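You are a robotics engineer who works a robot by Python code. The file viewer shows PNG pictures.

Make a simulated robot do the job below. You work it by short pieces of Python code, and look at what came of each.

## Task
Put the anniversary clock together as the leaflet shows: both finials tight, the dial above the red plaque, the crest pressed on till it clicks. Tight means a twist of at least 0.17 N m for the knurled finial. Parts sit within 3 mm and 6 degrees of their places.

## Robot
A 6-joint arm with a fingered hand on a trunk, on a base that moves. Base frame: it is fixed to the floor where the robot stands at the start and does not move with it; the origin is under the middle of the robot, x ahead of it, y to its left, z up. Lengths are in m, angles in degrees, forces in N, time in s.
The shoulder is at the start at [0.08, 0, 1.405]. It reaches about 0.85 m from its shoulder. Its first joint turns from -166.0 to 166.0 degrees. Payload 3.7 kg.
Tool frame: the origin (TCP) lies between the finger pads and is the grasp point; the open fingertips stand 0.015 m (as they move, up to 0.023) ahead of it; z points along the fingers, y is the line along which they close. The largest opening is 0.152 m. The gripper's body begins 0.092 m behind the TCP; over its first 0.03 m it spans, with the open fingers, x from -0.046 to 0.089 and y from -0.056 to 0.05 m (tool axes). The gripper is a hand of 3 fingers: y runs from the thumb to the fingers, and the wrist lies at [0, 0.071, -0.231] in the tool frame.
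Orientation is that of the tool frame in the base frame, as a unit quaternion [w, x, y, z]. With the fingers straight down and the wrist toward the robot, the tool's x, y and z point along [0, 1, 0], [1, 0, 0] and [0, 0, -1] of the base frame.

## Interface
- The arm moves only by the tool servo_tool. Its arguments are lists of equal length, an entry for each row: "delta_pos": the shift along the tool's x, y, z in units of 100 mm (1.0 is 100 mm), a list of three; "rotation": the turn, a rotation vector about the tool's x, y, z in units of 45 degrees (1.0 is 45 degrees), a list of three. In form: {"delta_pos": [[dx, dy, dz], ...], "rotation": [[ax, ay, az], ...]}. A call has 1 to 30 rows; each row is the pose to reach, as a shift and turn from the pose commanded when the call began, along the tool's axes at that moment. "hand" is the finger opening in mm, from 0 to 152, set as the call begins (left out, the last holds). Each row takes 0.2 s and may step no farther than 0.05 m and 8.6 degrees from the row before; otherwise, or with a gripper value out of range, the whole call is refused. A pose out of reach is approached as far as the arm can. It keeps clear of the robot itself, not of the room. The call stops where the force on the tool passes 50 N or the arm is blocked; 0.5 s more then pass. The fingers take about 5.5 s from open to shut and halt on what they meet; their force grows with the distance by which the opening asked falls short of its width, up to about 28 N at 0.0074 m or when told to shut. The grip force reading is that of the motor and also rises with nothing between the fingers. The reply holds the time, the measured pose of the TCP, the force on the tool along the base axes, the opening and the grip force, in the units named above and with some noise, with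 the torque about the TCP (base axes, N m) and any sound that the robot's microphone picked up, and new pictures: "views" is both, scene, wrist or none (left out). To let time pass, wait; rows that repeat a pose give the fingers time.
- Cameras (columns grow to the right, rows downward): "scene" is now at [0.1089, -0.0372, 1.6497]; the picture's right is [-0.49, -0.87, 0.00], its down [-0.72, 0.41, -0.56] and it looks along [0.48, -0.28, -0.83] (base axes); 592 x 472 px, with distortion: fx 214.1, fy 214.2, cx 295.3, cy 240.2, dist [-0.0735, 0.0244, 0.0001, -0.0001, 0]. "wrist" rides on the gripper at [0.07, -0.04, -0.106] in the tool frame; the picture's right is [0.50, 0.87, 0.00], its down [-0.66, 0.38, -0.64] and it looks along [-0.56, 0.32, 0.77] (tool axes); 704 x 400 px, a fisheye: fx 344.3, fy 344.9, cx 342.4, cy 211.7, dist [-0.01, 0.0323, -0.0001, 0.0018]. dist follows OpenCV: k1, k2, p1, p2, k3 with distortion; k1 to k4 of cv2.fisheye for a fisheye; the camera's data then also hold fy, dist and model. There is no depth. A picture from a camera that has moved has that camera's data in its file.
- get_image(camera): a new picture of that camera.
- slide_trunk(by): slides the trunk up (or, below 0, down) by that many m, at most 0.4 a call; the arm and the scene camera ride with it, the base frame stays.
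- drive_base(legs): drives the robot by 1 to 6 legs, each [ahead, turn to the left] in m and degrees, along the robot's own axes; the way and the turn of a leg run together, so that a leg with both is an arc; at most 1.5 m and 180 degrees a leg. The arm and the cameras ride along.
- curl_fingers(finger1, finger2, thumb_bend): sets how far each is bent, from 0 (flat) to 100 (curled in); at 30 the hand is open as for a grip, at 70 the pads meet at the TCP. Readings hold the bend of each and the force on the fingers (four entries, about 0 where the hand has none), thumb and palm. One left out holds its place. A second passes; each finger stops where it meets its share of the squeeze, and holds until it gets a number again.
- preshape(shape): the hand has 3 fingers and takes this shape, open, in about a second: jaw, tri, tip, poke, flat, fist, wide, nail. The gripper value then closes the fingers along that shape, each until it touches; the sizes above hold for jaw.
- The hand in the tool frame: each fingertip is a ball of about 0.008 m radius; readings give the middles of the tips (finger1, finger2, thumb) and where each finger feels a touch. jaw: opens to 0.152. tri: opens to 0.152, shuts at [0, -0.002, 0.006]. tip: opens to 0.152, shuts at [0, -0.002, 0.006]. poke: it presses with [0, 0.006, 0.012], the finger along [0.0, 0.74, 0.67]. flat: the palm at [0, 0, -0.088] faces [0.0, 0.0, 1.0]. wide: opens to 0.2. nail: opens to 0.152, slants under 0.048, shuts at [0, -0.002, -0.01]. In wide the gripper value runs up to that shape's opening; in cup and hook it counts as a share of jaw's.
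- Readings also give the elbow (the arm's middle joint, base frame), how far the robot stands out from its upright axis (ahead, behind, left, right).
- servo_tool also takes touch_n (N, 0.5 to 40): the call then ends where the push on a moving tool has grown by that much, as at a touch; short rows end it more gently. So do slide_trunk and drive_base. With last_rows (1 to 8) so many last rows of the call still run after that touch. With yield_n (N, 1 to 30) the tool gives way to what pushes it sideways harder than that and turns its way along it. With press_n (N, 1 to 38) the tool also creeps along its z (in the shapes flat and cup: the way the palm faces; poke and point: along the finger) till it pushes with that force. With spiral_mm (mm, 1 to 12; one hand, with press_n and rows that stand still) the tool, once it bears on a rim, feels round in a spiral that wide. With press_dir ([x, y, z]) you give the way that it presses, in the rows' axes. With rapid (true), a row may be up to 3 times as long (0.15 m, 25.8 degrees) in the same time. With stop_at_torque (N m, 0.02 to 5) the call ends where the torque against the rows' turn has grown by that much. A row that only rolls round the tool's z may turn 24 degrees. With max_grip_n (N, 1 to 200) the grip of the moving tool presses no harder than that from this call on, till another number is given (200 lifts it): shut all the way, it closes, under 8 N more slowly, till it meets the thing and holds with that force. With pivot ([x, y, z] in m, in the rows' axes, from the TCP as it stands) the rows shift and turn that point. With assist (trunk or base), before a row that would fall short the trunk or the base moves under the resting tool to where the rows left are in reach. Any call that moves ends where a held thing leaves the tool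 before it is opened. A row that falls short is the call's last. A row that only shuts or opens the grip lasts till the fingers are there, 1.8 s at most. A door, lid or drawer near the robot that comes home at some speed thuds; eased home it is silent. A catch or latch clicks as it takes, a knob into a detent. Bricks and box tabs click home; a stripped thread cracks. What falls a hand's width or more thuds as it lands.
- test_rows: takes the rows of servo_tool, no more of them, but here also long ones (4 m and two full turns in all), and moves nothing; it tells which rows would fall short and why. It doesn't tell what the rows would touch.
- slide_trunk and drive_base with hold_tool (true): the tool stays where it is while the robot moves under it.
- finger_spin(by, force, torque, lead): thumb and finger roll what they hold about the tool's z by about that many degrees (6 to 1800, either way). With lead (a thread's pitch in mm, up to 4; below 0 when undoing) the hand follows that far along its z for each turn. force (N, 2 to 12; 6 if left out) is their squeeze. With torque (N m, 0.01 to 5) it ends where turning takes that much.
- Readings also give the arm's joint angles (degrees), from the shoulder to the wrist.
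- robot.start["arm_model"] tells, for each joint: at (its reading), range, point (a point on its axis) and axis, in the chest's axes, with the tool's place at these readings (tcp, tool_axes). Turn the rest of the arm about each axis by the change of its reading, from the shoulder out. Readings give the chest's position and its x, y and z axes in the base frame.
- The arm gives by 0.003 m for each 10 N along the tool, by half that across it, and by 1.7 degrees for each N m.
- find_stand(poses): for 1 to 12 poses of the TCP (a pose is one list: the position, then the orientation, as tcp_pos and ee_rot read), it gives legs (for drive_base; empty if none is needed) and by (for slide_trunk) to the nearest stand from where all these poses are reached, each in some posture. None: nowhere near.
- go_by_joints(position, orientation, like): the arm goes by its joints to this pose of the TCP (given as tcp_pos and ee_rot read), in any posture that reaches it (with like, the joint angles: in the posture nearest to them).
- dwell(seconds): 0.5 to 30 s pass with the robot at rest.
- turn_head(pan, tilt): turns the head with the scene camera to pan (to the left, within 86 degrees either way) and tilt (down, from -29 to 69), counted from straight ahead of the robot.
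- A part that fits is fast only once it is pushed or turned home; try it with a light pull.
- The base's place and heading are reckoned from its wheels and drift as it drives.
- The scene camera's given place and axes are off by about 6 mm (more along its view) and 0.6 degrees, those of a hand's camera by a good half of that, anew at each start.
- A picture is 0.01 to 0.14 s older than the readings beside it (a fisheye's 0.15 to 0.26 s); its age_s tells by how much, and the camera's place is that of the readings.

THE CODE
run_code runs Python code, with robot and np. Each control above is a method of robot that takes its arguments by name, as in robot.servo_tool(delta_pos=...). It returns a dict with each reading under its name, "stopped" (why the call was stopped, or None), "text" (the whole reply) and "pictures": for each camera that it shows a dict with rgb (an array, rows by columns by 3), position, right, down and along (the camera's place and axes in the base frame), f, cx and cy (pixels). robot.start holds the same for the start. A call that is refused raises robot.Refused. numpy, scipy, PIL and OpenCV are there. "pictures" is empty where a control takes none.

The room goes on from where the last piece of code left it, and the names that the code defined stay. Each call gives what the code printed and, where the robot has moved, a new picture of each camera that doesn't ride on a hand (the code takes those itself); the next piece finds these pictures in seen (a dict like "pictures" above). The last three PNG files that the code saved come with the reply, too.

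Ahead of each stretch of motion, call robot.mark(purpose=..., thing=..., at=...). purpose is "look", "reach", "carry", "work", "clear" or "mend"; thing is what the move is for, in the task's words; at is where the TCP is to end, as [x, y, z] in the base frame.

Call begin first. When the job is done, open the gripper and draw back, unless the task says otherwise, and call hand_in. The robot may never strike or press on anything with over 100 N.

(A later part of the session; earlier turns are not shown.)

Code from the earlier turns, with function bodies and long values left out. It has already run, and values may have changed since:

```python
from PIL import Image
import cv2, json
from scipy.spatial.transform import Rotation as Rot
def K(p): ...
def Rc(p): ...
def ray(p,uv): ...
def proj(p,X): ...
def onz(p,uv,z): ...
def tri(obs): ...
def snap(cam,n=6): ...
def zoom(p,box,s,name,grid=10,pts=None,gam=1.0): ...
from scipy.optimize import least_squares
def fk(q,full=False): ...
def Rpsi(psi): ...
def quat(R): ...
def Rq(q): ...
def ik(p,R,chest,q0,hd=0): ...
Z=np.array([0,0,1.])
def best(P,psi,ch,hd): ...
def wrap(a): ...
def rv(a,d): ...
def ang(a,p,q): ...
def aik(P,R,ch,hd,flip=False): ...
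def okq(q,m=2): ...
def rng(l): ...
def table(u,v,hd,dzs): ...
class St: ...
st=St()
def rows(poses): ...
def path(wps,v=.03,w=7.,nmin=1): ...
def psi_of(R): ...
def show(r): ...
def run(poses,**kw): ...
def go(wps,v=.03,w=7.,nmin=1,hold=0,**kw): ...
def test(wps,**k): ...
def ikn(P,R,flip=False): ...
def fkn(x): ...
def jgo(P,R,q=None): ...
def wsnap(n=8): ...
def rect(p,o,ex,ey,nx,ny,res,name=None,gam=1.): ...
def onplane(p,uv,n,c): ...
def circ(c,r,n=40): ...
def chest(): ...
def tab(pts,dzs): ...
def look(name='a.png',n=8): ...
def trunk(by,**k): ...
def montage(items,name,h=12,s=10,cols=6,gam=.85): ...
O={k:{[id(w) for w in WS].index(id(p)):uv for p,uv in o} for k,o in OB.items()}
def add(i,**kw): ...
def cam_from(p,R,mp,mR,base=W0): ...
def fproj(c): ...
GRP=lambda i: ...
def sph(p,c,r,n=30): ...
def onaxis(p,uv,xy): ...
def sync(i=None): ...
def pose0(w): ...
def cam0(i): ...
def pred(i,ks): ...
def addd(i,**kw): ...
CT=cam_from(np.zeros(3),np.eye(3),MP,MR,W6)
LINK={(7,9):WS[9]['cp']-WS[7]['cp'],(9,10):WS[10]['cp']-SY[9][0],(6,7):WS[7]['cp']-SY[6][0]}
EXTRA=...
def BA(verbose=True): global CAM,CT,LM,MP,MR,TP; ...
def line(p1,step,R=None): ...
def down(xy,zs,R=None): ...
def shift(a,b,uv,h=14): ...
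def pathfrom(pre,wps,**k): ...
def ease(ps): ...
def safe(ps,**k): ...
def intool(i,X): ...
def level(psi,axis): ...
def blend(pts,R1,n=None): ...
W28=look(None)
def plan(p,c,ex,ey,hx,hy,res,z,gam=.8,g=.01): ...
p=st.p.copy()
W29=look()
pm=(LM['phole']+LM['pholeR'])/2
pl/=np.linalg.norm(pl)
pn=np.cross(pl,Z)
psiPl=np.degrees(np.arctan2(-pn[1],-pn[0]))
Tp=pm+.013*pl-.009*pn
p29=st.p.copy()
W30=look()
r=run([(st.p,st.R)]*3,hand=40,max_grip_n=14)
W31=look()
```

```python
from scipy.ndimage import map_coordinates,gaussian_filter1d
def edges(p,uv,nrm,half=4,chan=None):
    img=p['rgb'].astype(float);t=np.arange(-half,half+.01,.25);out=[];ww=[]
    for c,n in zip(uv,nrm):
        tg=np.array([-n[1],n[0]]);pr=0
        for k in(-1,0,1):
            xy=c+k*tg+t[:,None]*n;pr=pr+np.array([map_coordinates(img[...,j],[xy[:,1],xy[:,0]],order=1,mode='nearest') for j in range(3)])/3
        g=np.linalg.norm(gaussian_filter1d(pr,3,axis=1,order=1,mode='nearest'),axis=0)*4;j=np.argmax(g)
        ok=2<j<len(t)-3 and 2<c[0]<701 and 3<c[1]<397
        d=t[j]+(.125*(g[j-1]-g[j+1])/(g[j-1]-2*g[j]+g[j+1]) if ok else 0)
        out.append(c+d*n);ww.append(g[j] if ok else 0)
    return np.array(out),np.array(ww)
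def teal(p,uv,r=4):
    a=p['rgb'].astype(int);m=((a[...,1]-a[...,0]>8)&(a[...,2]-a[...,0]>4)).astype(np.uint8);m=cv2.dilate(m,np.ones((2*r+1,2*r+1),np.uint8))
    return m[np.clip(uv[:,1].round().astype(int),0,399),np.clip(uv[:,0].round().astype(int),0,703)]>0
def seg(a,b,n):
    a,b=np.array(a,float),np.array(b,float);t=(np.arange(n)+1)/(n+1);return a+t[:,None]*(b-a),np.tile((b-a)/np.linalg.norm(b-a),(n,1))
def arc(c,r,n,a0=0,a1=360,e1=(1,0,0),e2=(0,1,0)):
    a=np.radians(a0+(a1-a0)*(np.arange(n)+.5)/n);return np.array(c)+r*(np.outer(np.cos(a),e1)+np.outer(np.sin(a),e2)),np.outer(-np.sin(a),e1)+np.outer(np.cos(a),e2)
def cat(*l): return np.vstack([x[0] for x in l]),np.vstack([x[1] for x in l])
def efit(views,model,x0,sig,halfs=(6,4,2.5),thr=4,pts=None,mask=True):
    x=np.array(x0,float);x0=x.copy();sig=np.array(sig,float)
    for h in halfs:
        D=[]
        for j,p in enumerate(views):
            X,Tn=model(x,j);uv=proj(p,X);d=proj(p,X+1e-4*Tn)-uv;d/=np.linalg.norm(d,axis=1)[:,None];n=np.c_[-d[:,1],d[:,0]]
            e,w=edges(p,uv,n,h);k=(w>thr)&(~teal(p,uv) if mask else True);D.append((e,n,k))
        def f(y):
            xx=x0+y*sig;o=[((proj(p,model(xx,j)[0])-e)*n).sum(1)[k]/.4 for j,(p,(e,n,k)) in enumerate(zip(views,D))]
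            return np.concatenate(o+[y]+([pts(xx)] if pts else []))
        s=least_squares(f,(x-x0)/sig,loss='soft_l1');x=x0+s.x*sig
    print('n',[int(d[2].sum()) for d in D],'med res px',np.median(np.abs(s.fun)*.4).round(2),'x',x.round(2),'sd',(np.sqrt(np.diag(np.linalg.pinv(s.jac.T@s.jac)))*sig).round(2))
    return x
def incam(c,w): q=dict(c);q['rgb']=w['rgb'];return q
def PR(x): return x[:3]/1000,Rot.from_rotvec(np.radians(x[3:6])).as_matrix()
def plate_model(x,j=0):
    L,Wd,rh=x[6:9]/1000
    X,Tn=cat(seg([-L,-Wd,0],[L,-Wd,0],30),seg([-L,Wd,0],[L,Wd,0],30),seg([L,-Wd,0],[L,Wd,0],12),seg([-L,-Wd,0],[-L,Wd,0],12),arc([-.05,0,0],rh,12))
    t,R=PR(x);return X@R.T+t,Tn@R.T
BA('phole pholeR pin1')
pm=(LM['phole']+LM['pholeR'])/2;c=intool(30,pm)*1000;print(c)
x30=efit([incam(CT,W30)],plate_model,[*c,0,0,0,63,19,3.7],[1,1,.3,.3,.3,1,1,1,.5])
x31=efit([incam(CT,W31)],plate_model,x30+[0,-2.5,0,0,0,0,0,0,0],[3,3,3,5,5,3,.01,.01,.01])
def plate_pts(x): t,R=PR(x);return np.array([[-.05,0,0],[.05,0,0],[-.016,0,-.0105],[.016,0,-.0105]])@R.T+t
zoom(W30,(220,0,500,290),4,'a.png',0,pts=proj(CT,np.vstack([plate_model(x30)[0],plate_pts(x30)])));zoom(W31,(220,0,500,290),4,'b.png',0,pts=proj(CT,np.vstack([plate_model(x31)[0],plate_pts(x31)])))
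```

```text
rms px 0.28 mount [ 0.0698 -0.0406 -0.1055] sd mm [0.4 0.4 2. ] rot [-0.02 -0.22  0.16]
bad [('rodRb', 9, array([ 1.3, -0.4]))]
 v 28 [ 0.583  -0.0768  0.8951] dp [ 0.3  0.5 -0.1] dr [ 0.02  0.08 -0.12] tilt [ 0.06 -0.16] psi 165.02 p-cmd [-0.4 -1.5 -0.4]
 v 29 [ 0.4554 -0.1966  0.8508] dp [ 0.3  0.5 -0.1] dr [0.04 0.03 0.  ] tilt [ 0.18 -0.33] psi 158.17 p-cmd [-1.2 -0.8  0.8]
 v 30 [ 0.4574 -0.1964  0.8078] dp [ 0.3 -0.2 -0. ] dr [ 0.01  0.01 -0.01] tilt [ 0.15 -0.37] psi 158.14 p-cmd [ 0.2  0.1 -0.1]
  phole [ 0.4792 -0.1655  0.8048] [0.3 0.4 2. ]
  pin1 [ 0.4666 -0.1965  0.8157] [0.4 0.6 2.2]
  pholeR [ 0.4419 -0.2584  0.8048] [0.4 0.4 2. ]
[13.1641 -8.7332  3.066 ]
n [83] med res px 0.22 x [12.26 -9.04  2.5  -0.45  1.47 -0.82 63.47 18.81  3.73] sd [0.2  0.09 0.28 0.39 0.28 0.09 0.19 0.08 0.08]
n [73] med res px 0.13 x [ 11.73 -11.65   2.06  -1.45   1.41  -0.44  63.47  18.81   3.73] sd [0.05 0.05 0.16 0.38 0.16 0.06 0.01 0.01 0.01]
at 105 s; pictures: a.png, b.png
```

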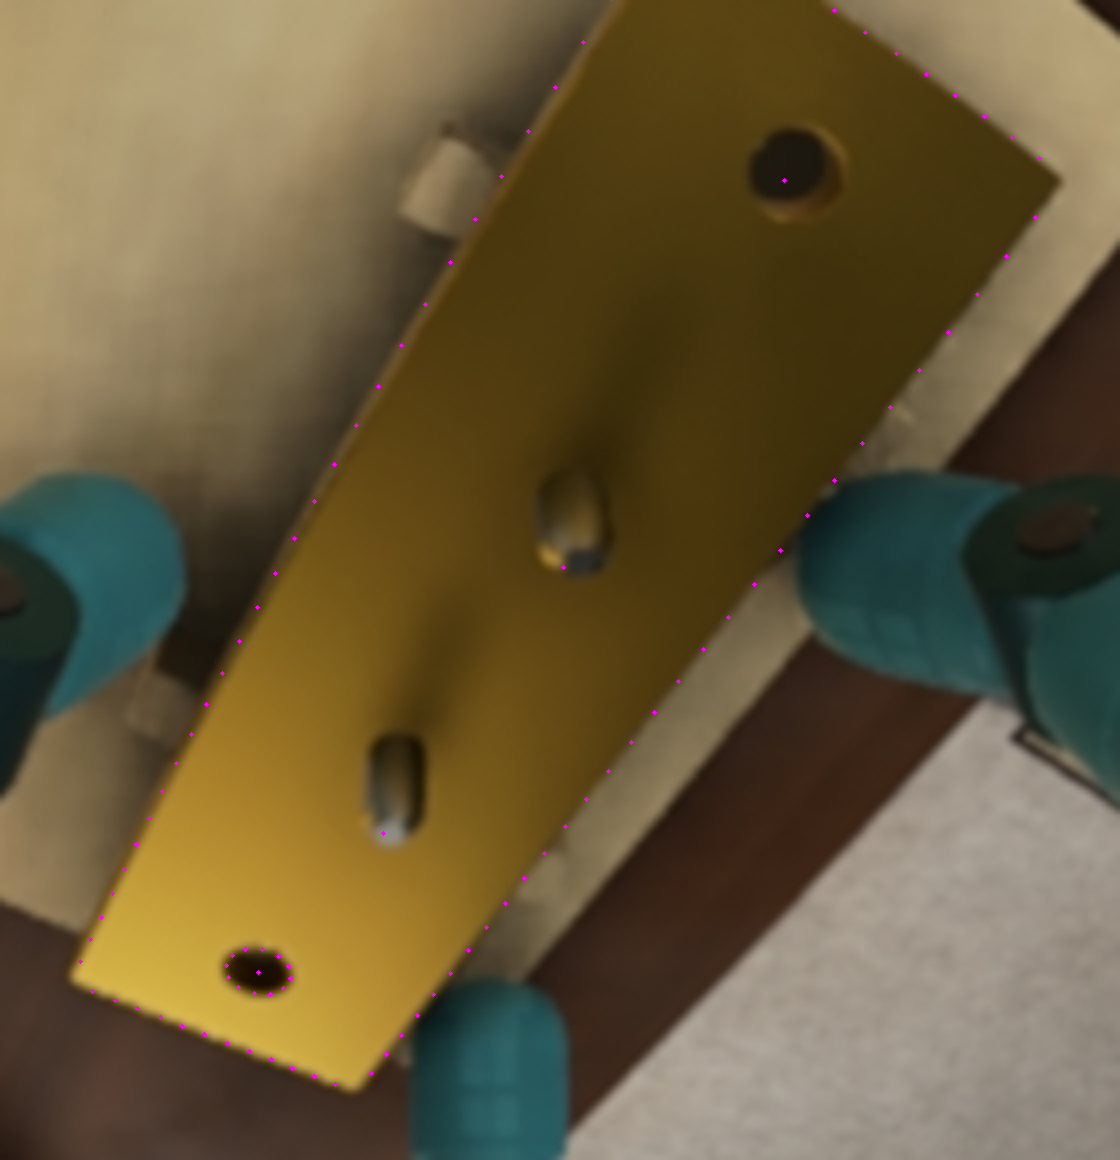

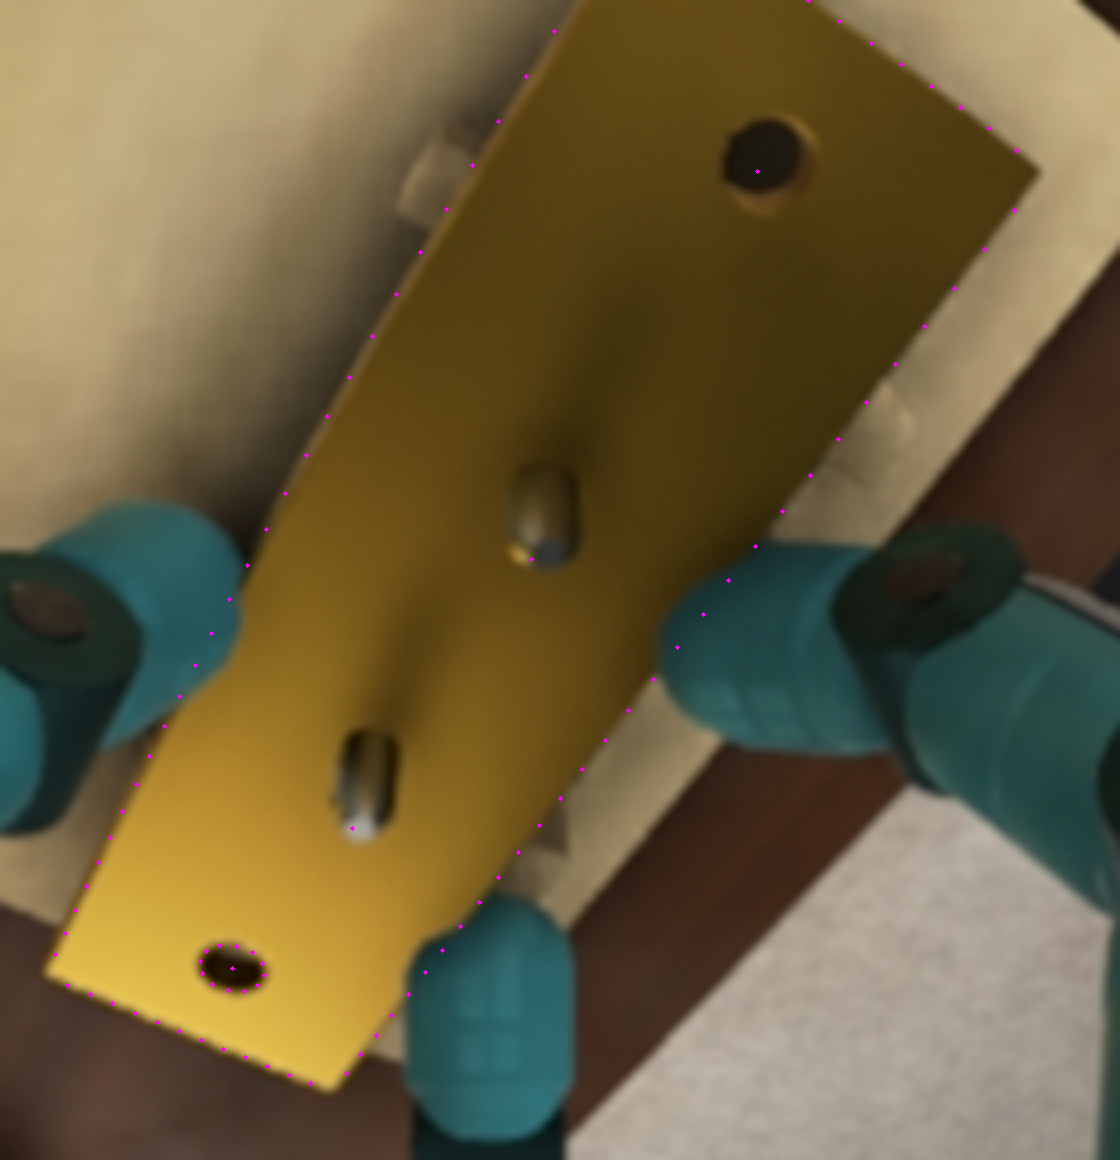

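```python
def plate_model(x,j=0):
    L,Wd,rh=x[6:9]/1000
    X,Tn=cat(seg([-L,-Wd,.006],[L,-Wd,.006],30),seg([-L,Wd,0],[L,Wd,0],30),seg([L,-Wd,0],[L,Wd,0],12),seg([-L,-Wd,0],[-L,Wd,0],12),arc([-.05,0,0],rh,12))
    t,R=PR(x);return X@R.T+t,Tn@R.T
pp=lambda uv:(lambda x:((proj(CT,plate_pts(x)[1:])-uv)/np.array([.5,.5,.5])[:,None]).ravel())
x30=efit([incam(CT,W30)],plate_model,[*c,0,0,0,63,19,3.7],[1,1,.3,.3,.3,1,1,1,.5],pts=pp([(418.9,42.7),(364.7,139.7),(317.2,207.8)]))
x31=efit([incam(CT,W31)],plate_model,x30+[0,-2.5,0,0,0,0,0,0,0],[3,3,3,5,5,3,.01,.01,.01],pts=pp([(412,40.7),(356.7,138),(309.7,206.7)]))
bc=(LM['rodLt']+LM['rodRt'])/2;d=LM['rodLt']-LM['rodRt'];BH=np.degrees(np.arctan2(d[1],d[0]))-90
def place(x,c,psi):
    t,Rp=PR(x);R=Rpsi(psi)@Rp.T;return np.array(c)-R@t,R
T,R=place(x31,[bc[0],bc[1],.948],BH+180);print(T,psi_of(R))
robot.mark(purpose='carry',thing='plate',at=[T[0],T[1],.921])
p=st.p.copy()
ps=pathfrom(down(p,[.811,.818]),[([p[0]+.003,p[1]+.003,.86],st.R),([.495,-.15,.945],st.R),([.555,-.07,.968],R),(T,R)],v=.028)
r=safe(ease(ps));W32=look();LINK[(30,32)]=W32['cp']-W30['cp'];print(r['finger forces'])
print([shift(W31,W32,uv,12) for uv in[(357,132),(310,198),(233,243),(303,271)]])
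```

```text
n [84] med res px 0.33 x [12.35 -8.79  2.41 -0.68  1.44 -0.78 63.41 18.47  3.68] sd [0.21 0.11 0.31 0.4  0.31 0.11 0.2  0.08 0.1 ]
n [73] med res px 0.26 x [ 11.77 -11.66   1.57  -2.08   1.78  -0.52  63.41  18.47   3.68] sd [0.05 0.07 0.14 0.44 0.15 0.07 0.01 0.01 0.01]
[ 0.5966 -0.0136  0.9495] 156.35168354634934
t 108.8 stop: None tcp [0.5984, -0.0133, 0.9491] psi 156.3 tilt [2.33 0.84] F [-0.7, -0.1, -2.4] T [0.05, 0.03, 0.0] w 0.0489 g 14.3 q [-54.2, 34.9, 0.0, 78.4, -28.5, -82.0, -136.5] chest [0.0154, -0.1348, 1.3653] {'touch': [[0.0214, 0.0057, 0.0038], [-0.0224, 0.0063, 0.0041], [0.0001, -0.0308, 0.0065]], "joints allow a turn about the tool's z of": [90.0, -30.0]}
W 32 cam-tcp [ 0.0716 -0.0397 -0.1043] cam-cmd [ 0.0704 -0.0416 -0.1037] tcp-cmd [ 0.0018  0.0003 -0.0004] tips [[0.0203, 0.0122, 0.0036], [-0.0216, 0.013, 0.0039], [0.0003, -0.0368, 0.0063]]
[8.2, 7.7, 0.0, 0.1, 16.0, 0.0]
[(array([  1.01, -11.78]), 0.731), (array([-2.33, -4.39]), 0.973), None, None]
at 109 s; pictures: scene, a.png
```

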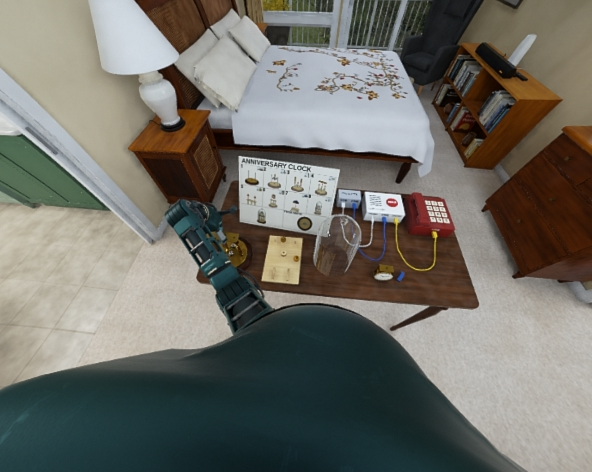

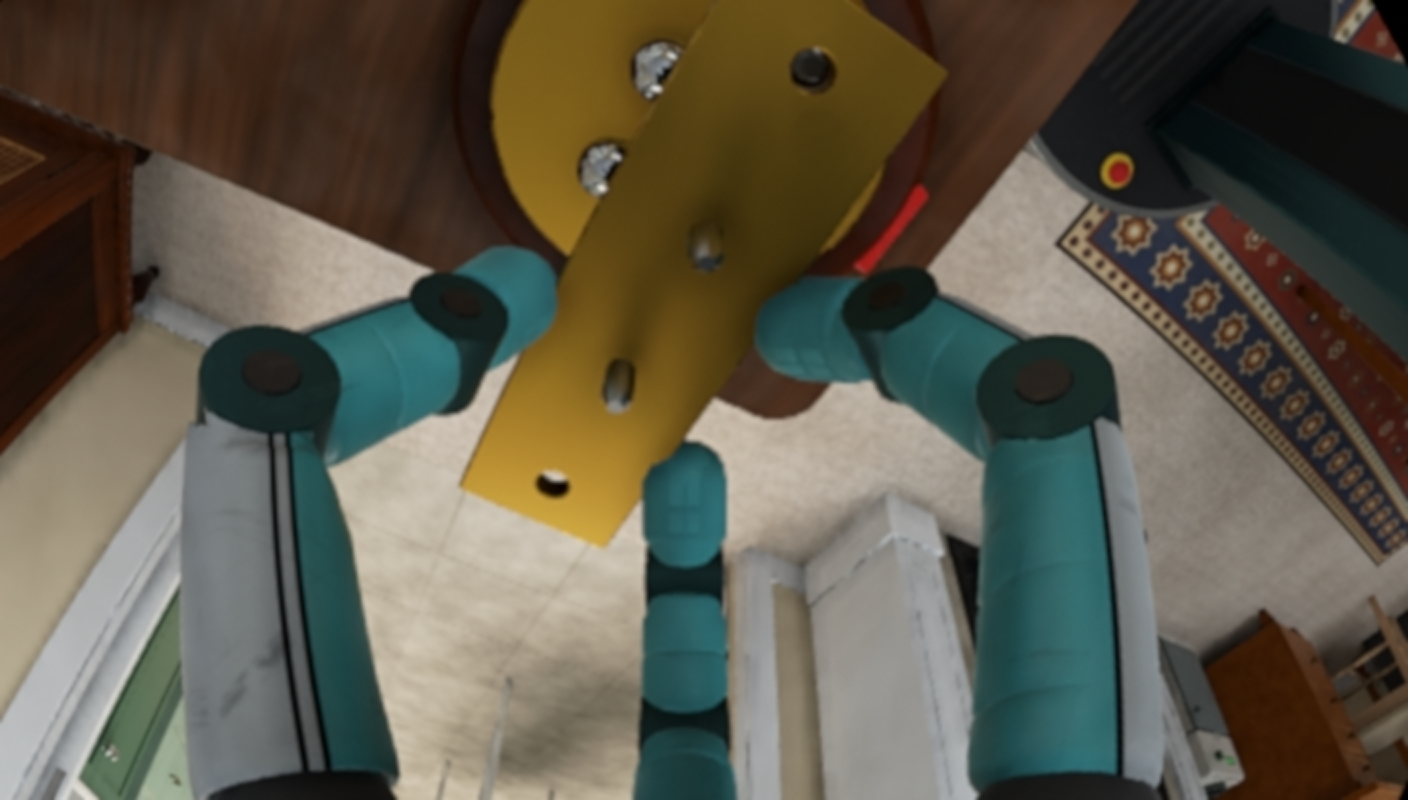

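```python
pm=(LM['phole']+LM['pholeR'])/2;pl=LM['phole']-LM['pholeR'];pl[2]=0;pl/=np.linalg.norm(pl);pn=np.cross(pl,Z)
Image.fromarray(np.vstack([plan(CAM[i],pm,-pl,-pn,.07,.025,.0001,pm[2],gam=.7,g=.005) for i in(29,30)])).save('a.png')
u30=dict(c1=(238,245),c2=(309.5,273.3),c3=(485.5,45),hL=(283.7,242.5),hR=(418.9,42.7),pL=(317.2,207.8),pR=(364.7,139.7))
u32=dict(c1=(230,244),c2=(302.5,274),c3=(474,36.5),hL=(276,241.5),hR=(406.5,34.5),pL=(308.5,202.5),pR=(354,132))
montage([(k,W30,v) for k,v in u30.items()]+[(k,W32,v) for k,v in u32.items()]+pred(32,'pb1 pb2'),'b.png',h=17,s=10,cols=4,gam=.7)
```

```text
at 109 s; pictures: a.png, b.png
```

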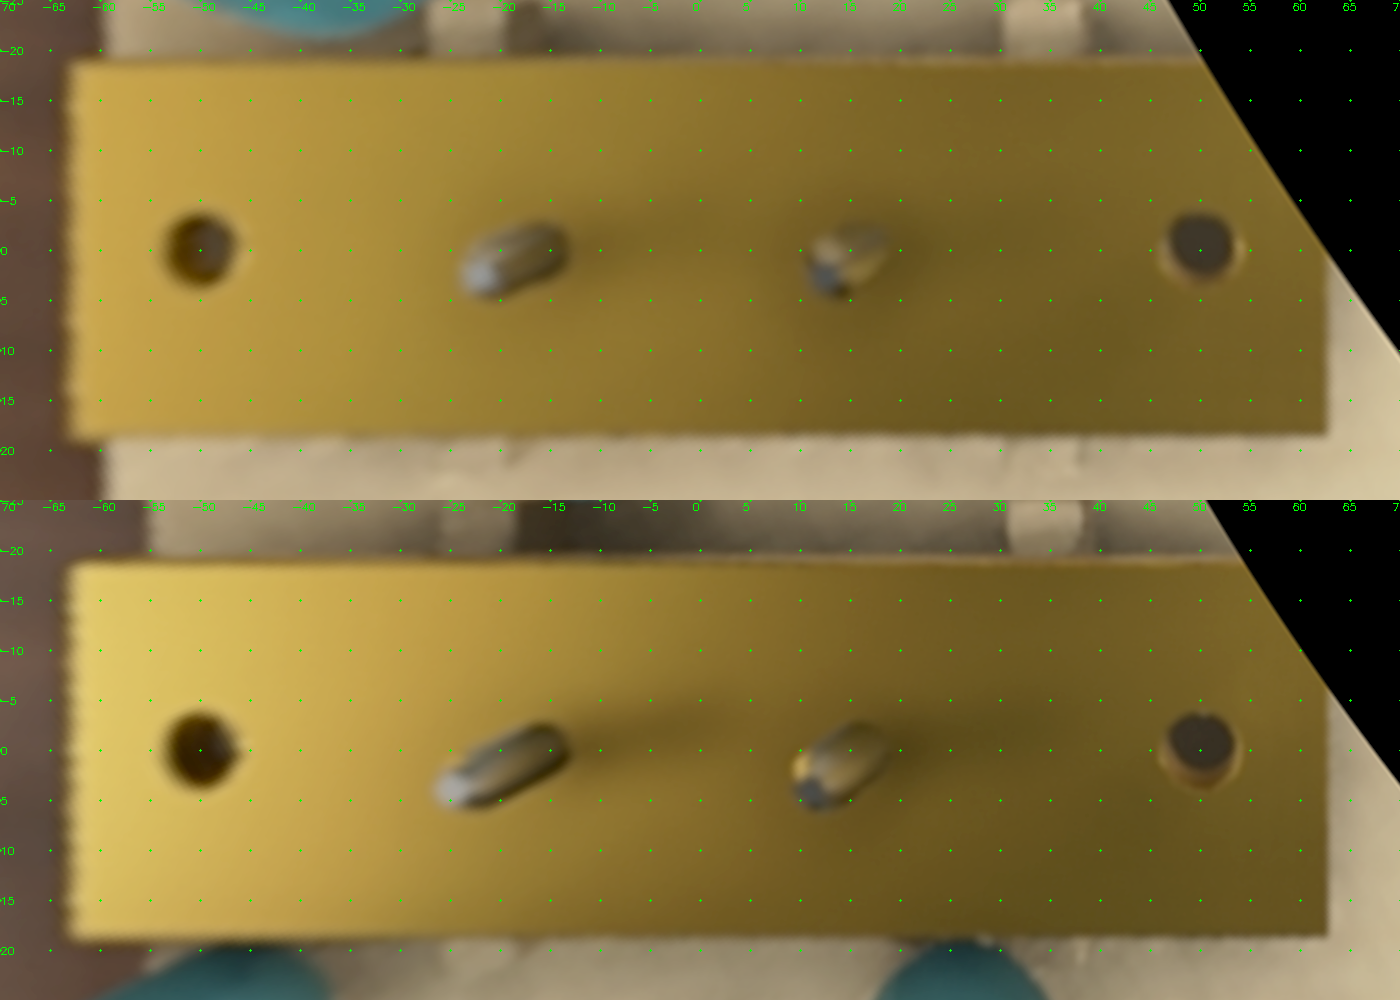

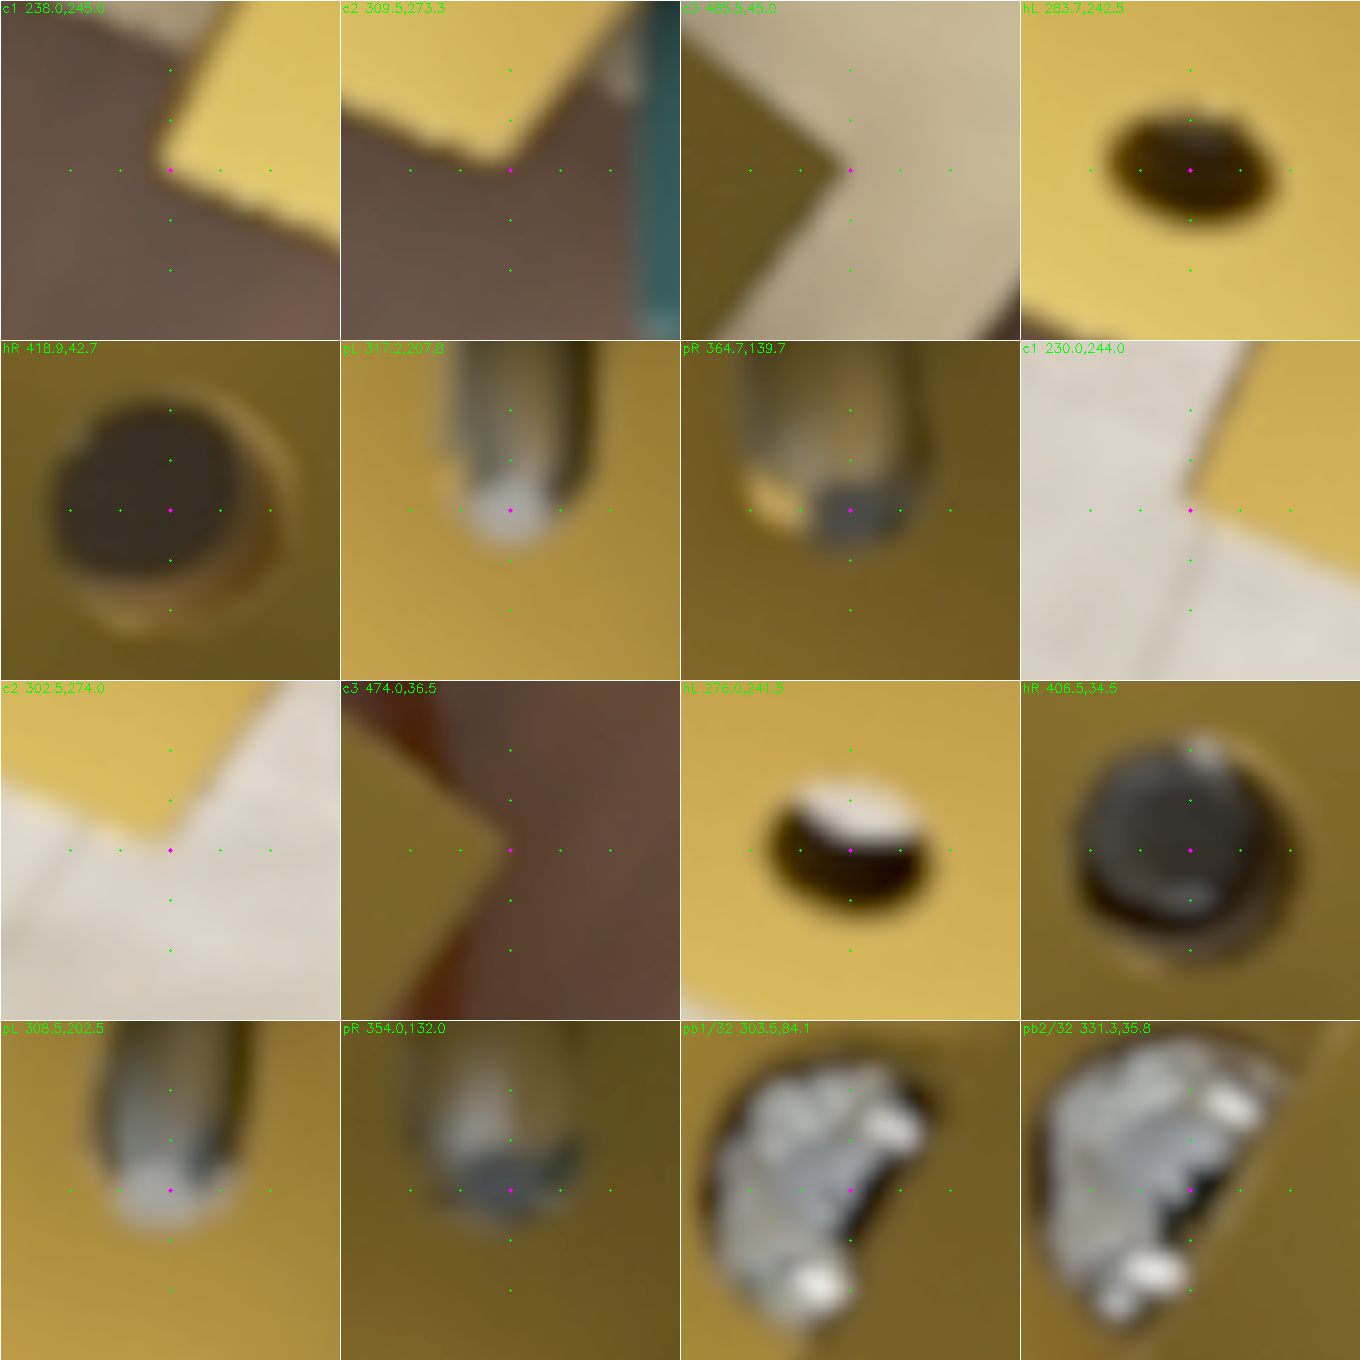

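```python
PM=dict(c1=(-.063,-.0188,0),c2=(-.063,.0188,0),c3=(.063,.0188,0),hL=(-.05,0,0),hR=(.05,0,0),pL=(-.016,0,-.0109),pR=(.016,0,-.0109))
def pnp(M,u,x0,cam=None):
    cam=cam or CT;ks=list(u);X=np.array([M[k] for k in ks]);uv=np.array([u[k] for k in ks])
    def f(x): t,R=PR(x);return (proj(cam,X@R.T+t)-uv).ravel()
    s=least_squares(f,np.array(x0[:6],float));print('x',s.x.round(2),'sd',(np.sqrt(np.diag(np.linalg.inv(s.jac.T@s.jac)))*.35).round(2),'res',s.fun.round(1));return s.x
u30=dict(c1=(237.3,244.8),c2=(308.6,273.3),c3=(486.3,44.8),hL=(283.7,242.2),hR=(418.9,42.9),pL=(317.2,208),pR=(365,140.3))
u32=dict(c1=(229.7,243.2),c2=(301.7,274.2),c3=(474.3,36.3),hL=(275.8,241),hR=(406.3,35),pL=(307.7,203.5),pR=(353.4,131.8))
y30=pnp(PM,u30,x30);y32=pnp(PM,u32,x31)
print('true30',intool(30,pm)*1000,np.degrees(Rot.from_matrix(TP[30][1].T@np.c_[-pl,-pn,-Z]).as_rotvec()))
add(32,rodRt=(404.4,32.8));addd(32,pb1=(-.3,.3),pb2=(-.5,0))
BA('rodLt rodRt')
def perr(i,y):
    t,R=PR(y)
    for k,l in(('hL','rodLt'),('hR','rodRt')):print(k,((TP[i][0]+TP[i][1]@(t+R@(np.array(PM[k])+[0,0,.006]))-LM[l])*1000).round(2))
    print('plate normal tilt',np.degrees((TP[i][1]@R)[:2,2]).round(2))
perr(32,y32)
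```

```text
x [13.09 -8.64  2.57  0.33  0.23 -0.15] sd [0.08 0.08 0.17 0.33 0.15 0.08] res [-0.7  0.4  0.3 -0.7  0.5 -0.   0.4  0.7  0.   0.6  0.3 -0.5 -0.8 -0.5]
x [ 12.86 -12.51   3.29  -1.54  -1.67  -0.48] sd [0.08 0.07 0.17 0.34 0.15 0.07] res [-0.6  0.8  0.3 -0.8  0.5 -0.1  0.6  0.7  0.1  0.7 -0.1 -1.1 -0.7 -0.2]
true30 [13.1641 -8.7332  3.066 ] [-0.2742 -0.2844  0.0198]
rms px 0.28 mount [ 0.0698 -0.0406 -0.1055] sd mm [0.4 0.4 2. ] rot [-0.03 -0.21  0.17]
bad [('rodRb', 9, array([ 1.3, -0.4]))]
 v 29 [ 0.4555 -0.1966  0.8508] dp [ 0.3  0.5 -0.2] dr [0.04 0.03 0.  ] tilt [ 0.18 -0.33] psi 158.17 p-cmd [-1.2 -0.8  0.8]
 v 30 [ 0.4574 -0.1964  0.8076] dp [ 0.4 -0.2 -0.1] dr [ 0.01  0.01 -0.01] tilt [ 0.15 -0.37] psi 158.14 p-cmd [ 0.3  0.1 -0.2]
 v 32 [ 0.5973 -0.0136  0.9487] dp [-0.1  0.   0.3] dr [-0.05  0.03 -0.01] tilt [2.36 0.8 ] psi 156.29 p-cmd [ 0.6  0.  -0.8]
  rodLt [0.6223 0.017  0.9304] [0.4 0.4 2. ]
  rodRt [ 0.583  -0.0751  0.9304] [0.4 0.4 2. ]
hL [ 1.22 -1.11 11.96]
hR [ 1.21 -0.9   6.11]
plate normal tilt [1.61 2.94]
at 109 s; pictures: none, as the robot has not moved
```

```python
Rp0=np.c_[-pl,-pn,-Z]
PM={k:tuple(Rp0.T@(onz(CAM[30],u30[k],pm[2]-v[2])-pm)) for k,v in PM.items()};print({k:(np.array(v)*1000).round(1) for k,v in PM.items()})
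y32=pnp(PM,u32,y32);perr(32,y32)
sync(32);p32=st.p.copy();bc=(LM['rodLt']+LM['rodRt'])/2
T,R=place(y32,[bc[0],bc[1],.9295],BH+180);print(T)
r=run(blend([T+[0,0,d] for d in[.014,.0115,.009,.007,.005,.003,.001,0,0]],R,3),touch_n=3)
W33=look();LINK[(32,33)]=W33['cp']-p32
montage([(k,W33,v) for k,v in u32.items()]+pred(33,'pb1 pb2 rodLt rodRt'),'b.png',h=17,s=10,cols=4,gam=.7)
```

```text
{'c1': array([-62.7, -18.3,   0. ]), 'c2': array([-63.1,  19. ,   0. ]), 'c3': array([62.9, 18.9,  0. ]), 'hL': array([-49.7,  -0.2,   0. ]), 'hR': array([50.,  0.,  0.]), 'pL': array([-16.6,   0.3, -10.9]), 'pR': array([ 15.6,   0.6, -10.9])}
x [ 12.97 -12.57   3.69  -2.2   -2.22  -0.34] sd [0.08 0.07 0.17 0.34 0.16 0.07] res [ 0.1  0.4  0.  -0.1  0.1 -0.1  0.1 -0.   0.1  0.1 -0.4 -0.6  0.1  0.3]
hL [ 1.33 -1.56 12.03]
hR [ 1.08 -0.85  5.22]
plate normal tilt [1.23 3.71]
[ 0.5962 -0.012   0.9322]
t 111.1 stop: None tcp [0.5961, -0.0116, 0.9317] psi 156.4 tilt [ 1.08 -3.12] F [0.0, 0.3, -2.5] T [0.06, 0.04, 0.01] w 0.0489 g 14.4 q [-55.8, 36.2, 0.0, 72.1, -32.0, -80.3, -135.0] chest [0.0153, -0.1349, 1.3653] {'touch': [[0.02, 0.0071, 0.004], [-0.0217, 0.0069, 0.0045], [-0.0007, -0.0313, 0.0064]], "joints allow a turn about the tool's z of": [70.0, -30.0]}
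W 33 cam-tcp [ 0.0711 -0.0426 -0.105 ] cam-cmd [ 0.0706 -0.042  -0.1048] tcp-cmd [-0.0001  0.0004 -0.0005] tips [[0.0203, 0.0122, 0.0036], [-0.0216, 0.013, 0.0039], [-0.0004, -0.0363, 0.0059]]
at 111 s; pictures: scene, a.png, b.png
```

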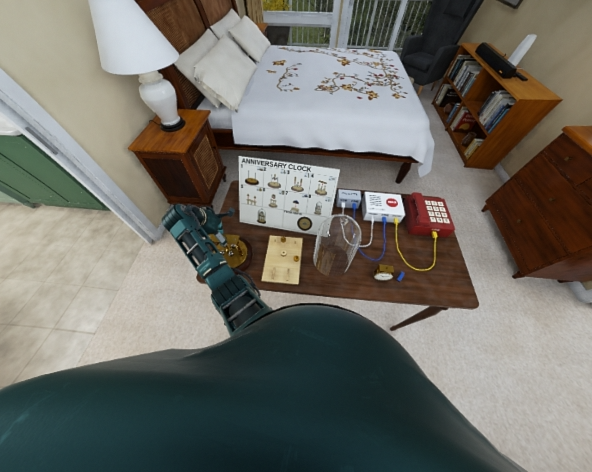

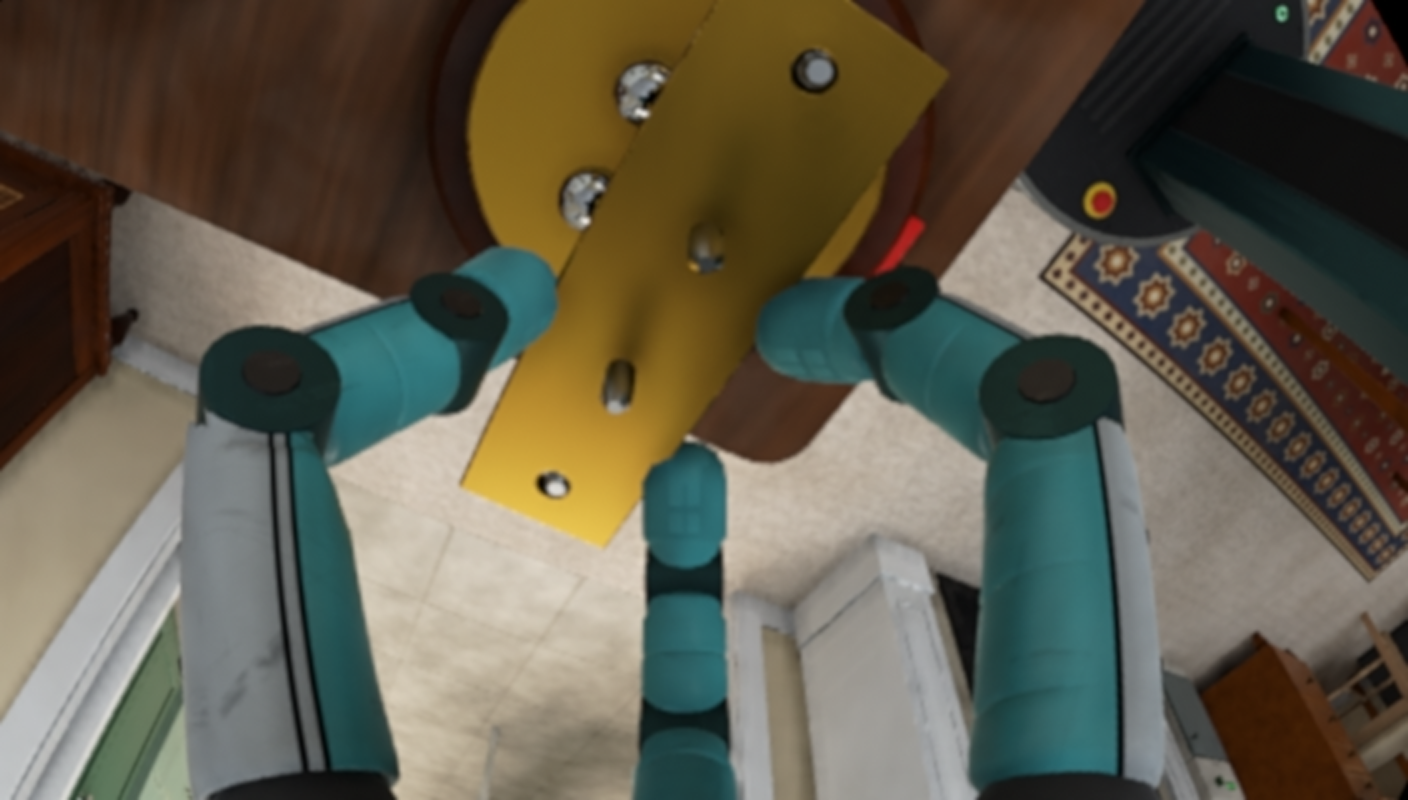

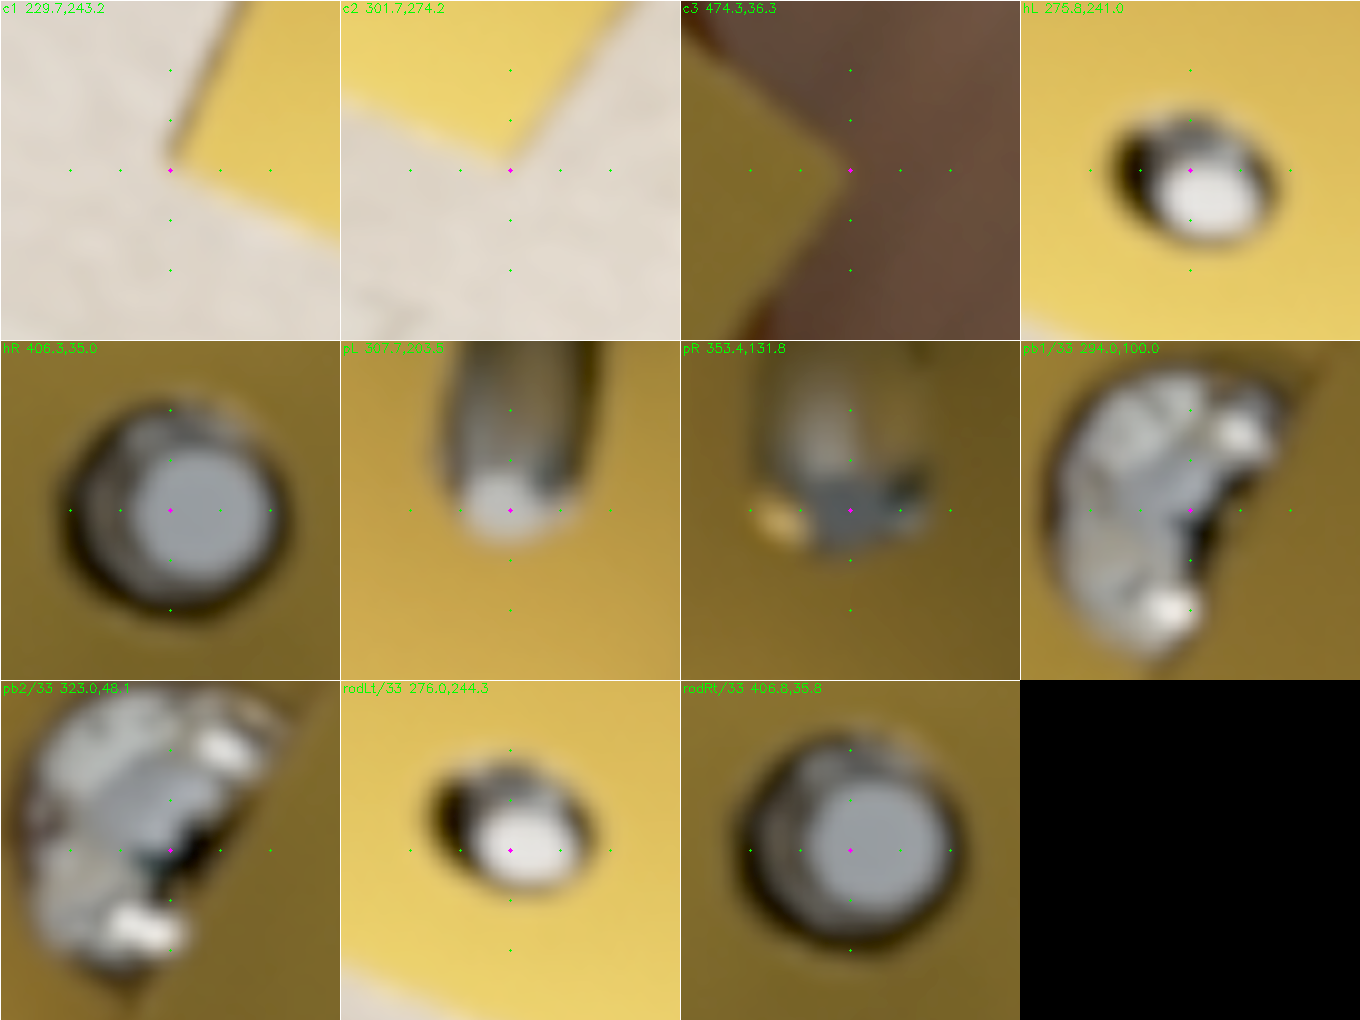

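```python
add(33,rodLt=(277.6,243.9),rodRt=(409.5,35.3));addd(33,pb1=(.3,.2))
xy=st.p+st.R@np.array([.0005,.0005,0]);z0=st.p[2]
r=run(down(xy,z0-np.array([.001,.0025,.004,.0055,.007,.0085,.010,.011,.012,.013,.014,.015])),touch_n=5)
W34=look();print(r['finger forces'])
```

```text
t 114.1 stop: stopped in row 12: the force on the tool changed by as much as was asked; the commanded pose now lies on the row's line, as far along as the tool got tcp [0.5961, -0.0126, 0.9216] psi 156.4 tilt [ 1.18 -3.06] F [0.6, 1.3, -1.0] T [-0.01, -0.03, 0.04] w 0.0498 g 13.3 q [-55.8, 35.7, 0.0, 70.6, -32.3, -78.6, -133.9] chest [0.0149, -0.135, 1.3652] {'touch': [[0.0223, 0.0075, 0.0039], [-0.0218, 0.007, 0.0038], [-0.0006, -0.0307, 0.0061]], "joints allow a turn about the tool's z of": [60.0, -30.0], 'stopped in row 12': "the force on the tool changed by as much as was asked; the commanded pose now lies on the row's line, as far along as the tool got"}
W 34 cam-tcp [ 0.0698 -0.0418 -0.1044] cam-cmd [ 0.0698 -0.0418 -0.1044] tcp-cmd [0. 0. 0.] tips [[0.0213, 0.0128, 0.004], [-0.0214, 0.0127, 0.0025], [-0.0004, -0.0363, 0.0059]]
[8.9, 8.1, 0.1, 0.0, 16.9, 0.0]
at 114 s; pictures: scene, a.png
```

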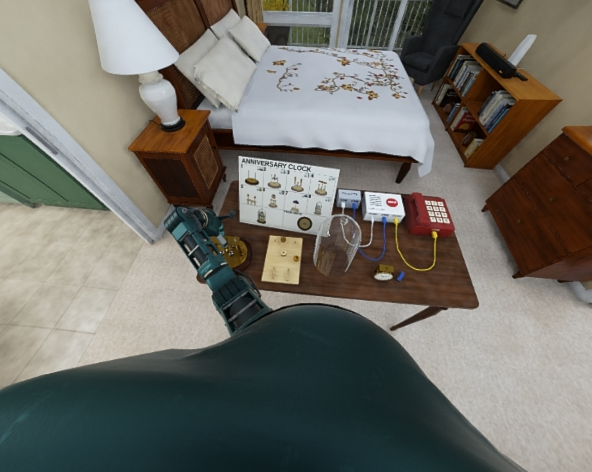

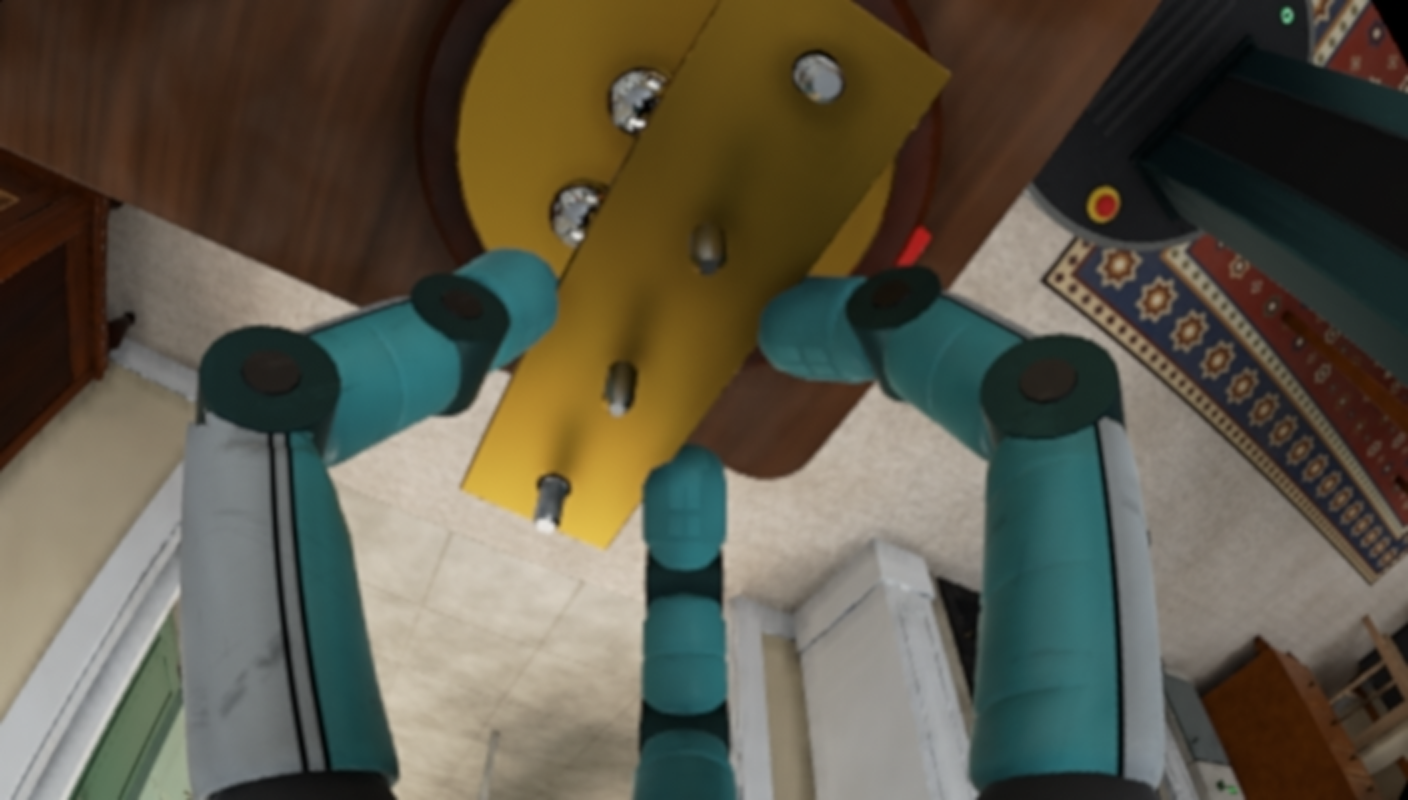

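```python
st.p=np.array([xy[0],xy[1],.9213]);st.R=R
robot.mark(purpose='clear',thing='plate',at=[.6,-.02,.96])
r=robot.preshape(shape='tip');st.r=r;show(r);print(r['text'])
W35=look()
```

```text
t 115.0 stop: None tcp [0.5963, -0.0125, 0.9214] psi 156.4 tilt [ 1.18 -3.06] F [0.2, 0.0, 0.0] T [-0.01, -0.03, -0.01] w 0.1414 g 0.0 q [-55.8, 35.7, 0.0, 70.5, -32.3, -78.5, -133.9] chest [0.015, -0.135, 1.3653] {}
time_s: 115.0
tcp_pos: [0.5963, -0.0125, 0.9214]
ee_rot: [-0.006, -0.547, 0.837, -0.028]
contact_force: [0.2, 0.0, 0.0]
torque: [-0.01, -0.03, -0.01]
gripper_width: 0.1414
gripper_force: 0.0
shape: tip
bend: [31.0, 31.0, 33.0]
finger forces: [0.1, 0.1, 0.0, 0.0, 0.0, 0.0]
fingertips: [[0.071, 0.0417, 0.0079], [-0.0707, 0.0416, 0.0066], [0.0001, -0.0822, 0.0067]]
joint angles: [-55.8, 35.7, 0.0, 70.5, -32.3, -78.5, -133.9]
elbow: [0.2904, -0.0828, 1.1087]
trunk travel left (down, up): [-0.726, 0.114]
robot x, y, heading: [0.0163, -0.1345, -30.7]
stands out: [0.528, 0.268, 0.484, 0.304]
chest position: [0.015, -0.135, 1.3653]
chest axes: [[0.8567, -0.5157, -0.0001], [0.5157, 0.8567, -0.0002], [0.0002, 0.0001, 1.0]]
head pan, tilt: [14.9, 58.1]
W 35 cam-tcp [ 0.0699 -0.0416 -0.1046] cam-cmd [ 0.0698 -0.0419 -0.1048] tcp-cmd [ 0.0008 -0.0002  0.0001] tips [[0.071, 0.0417, 0.0079], [-0.0707, 0.0416, 0.0066], [0.0001, -0.0822, 0.0067]]
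at 115 s; pictures: scene, a.png
```

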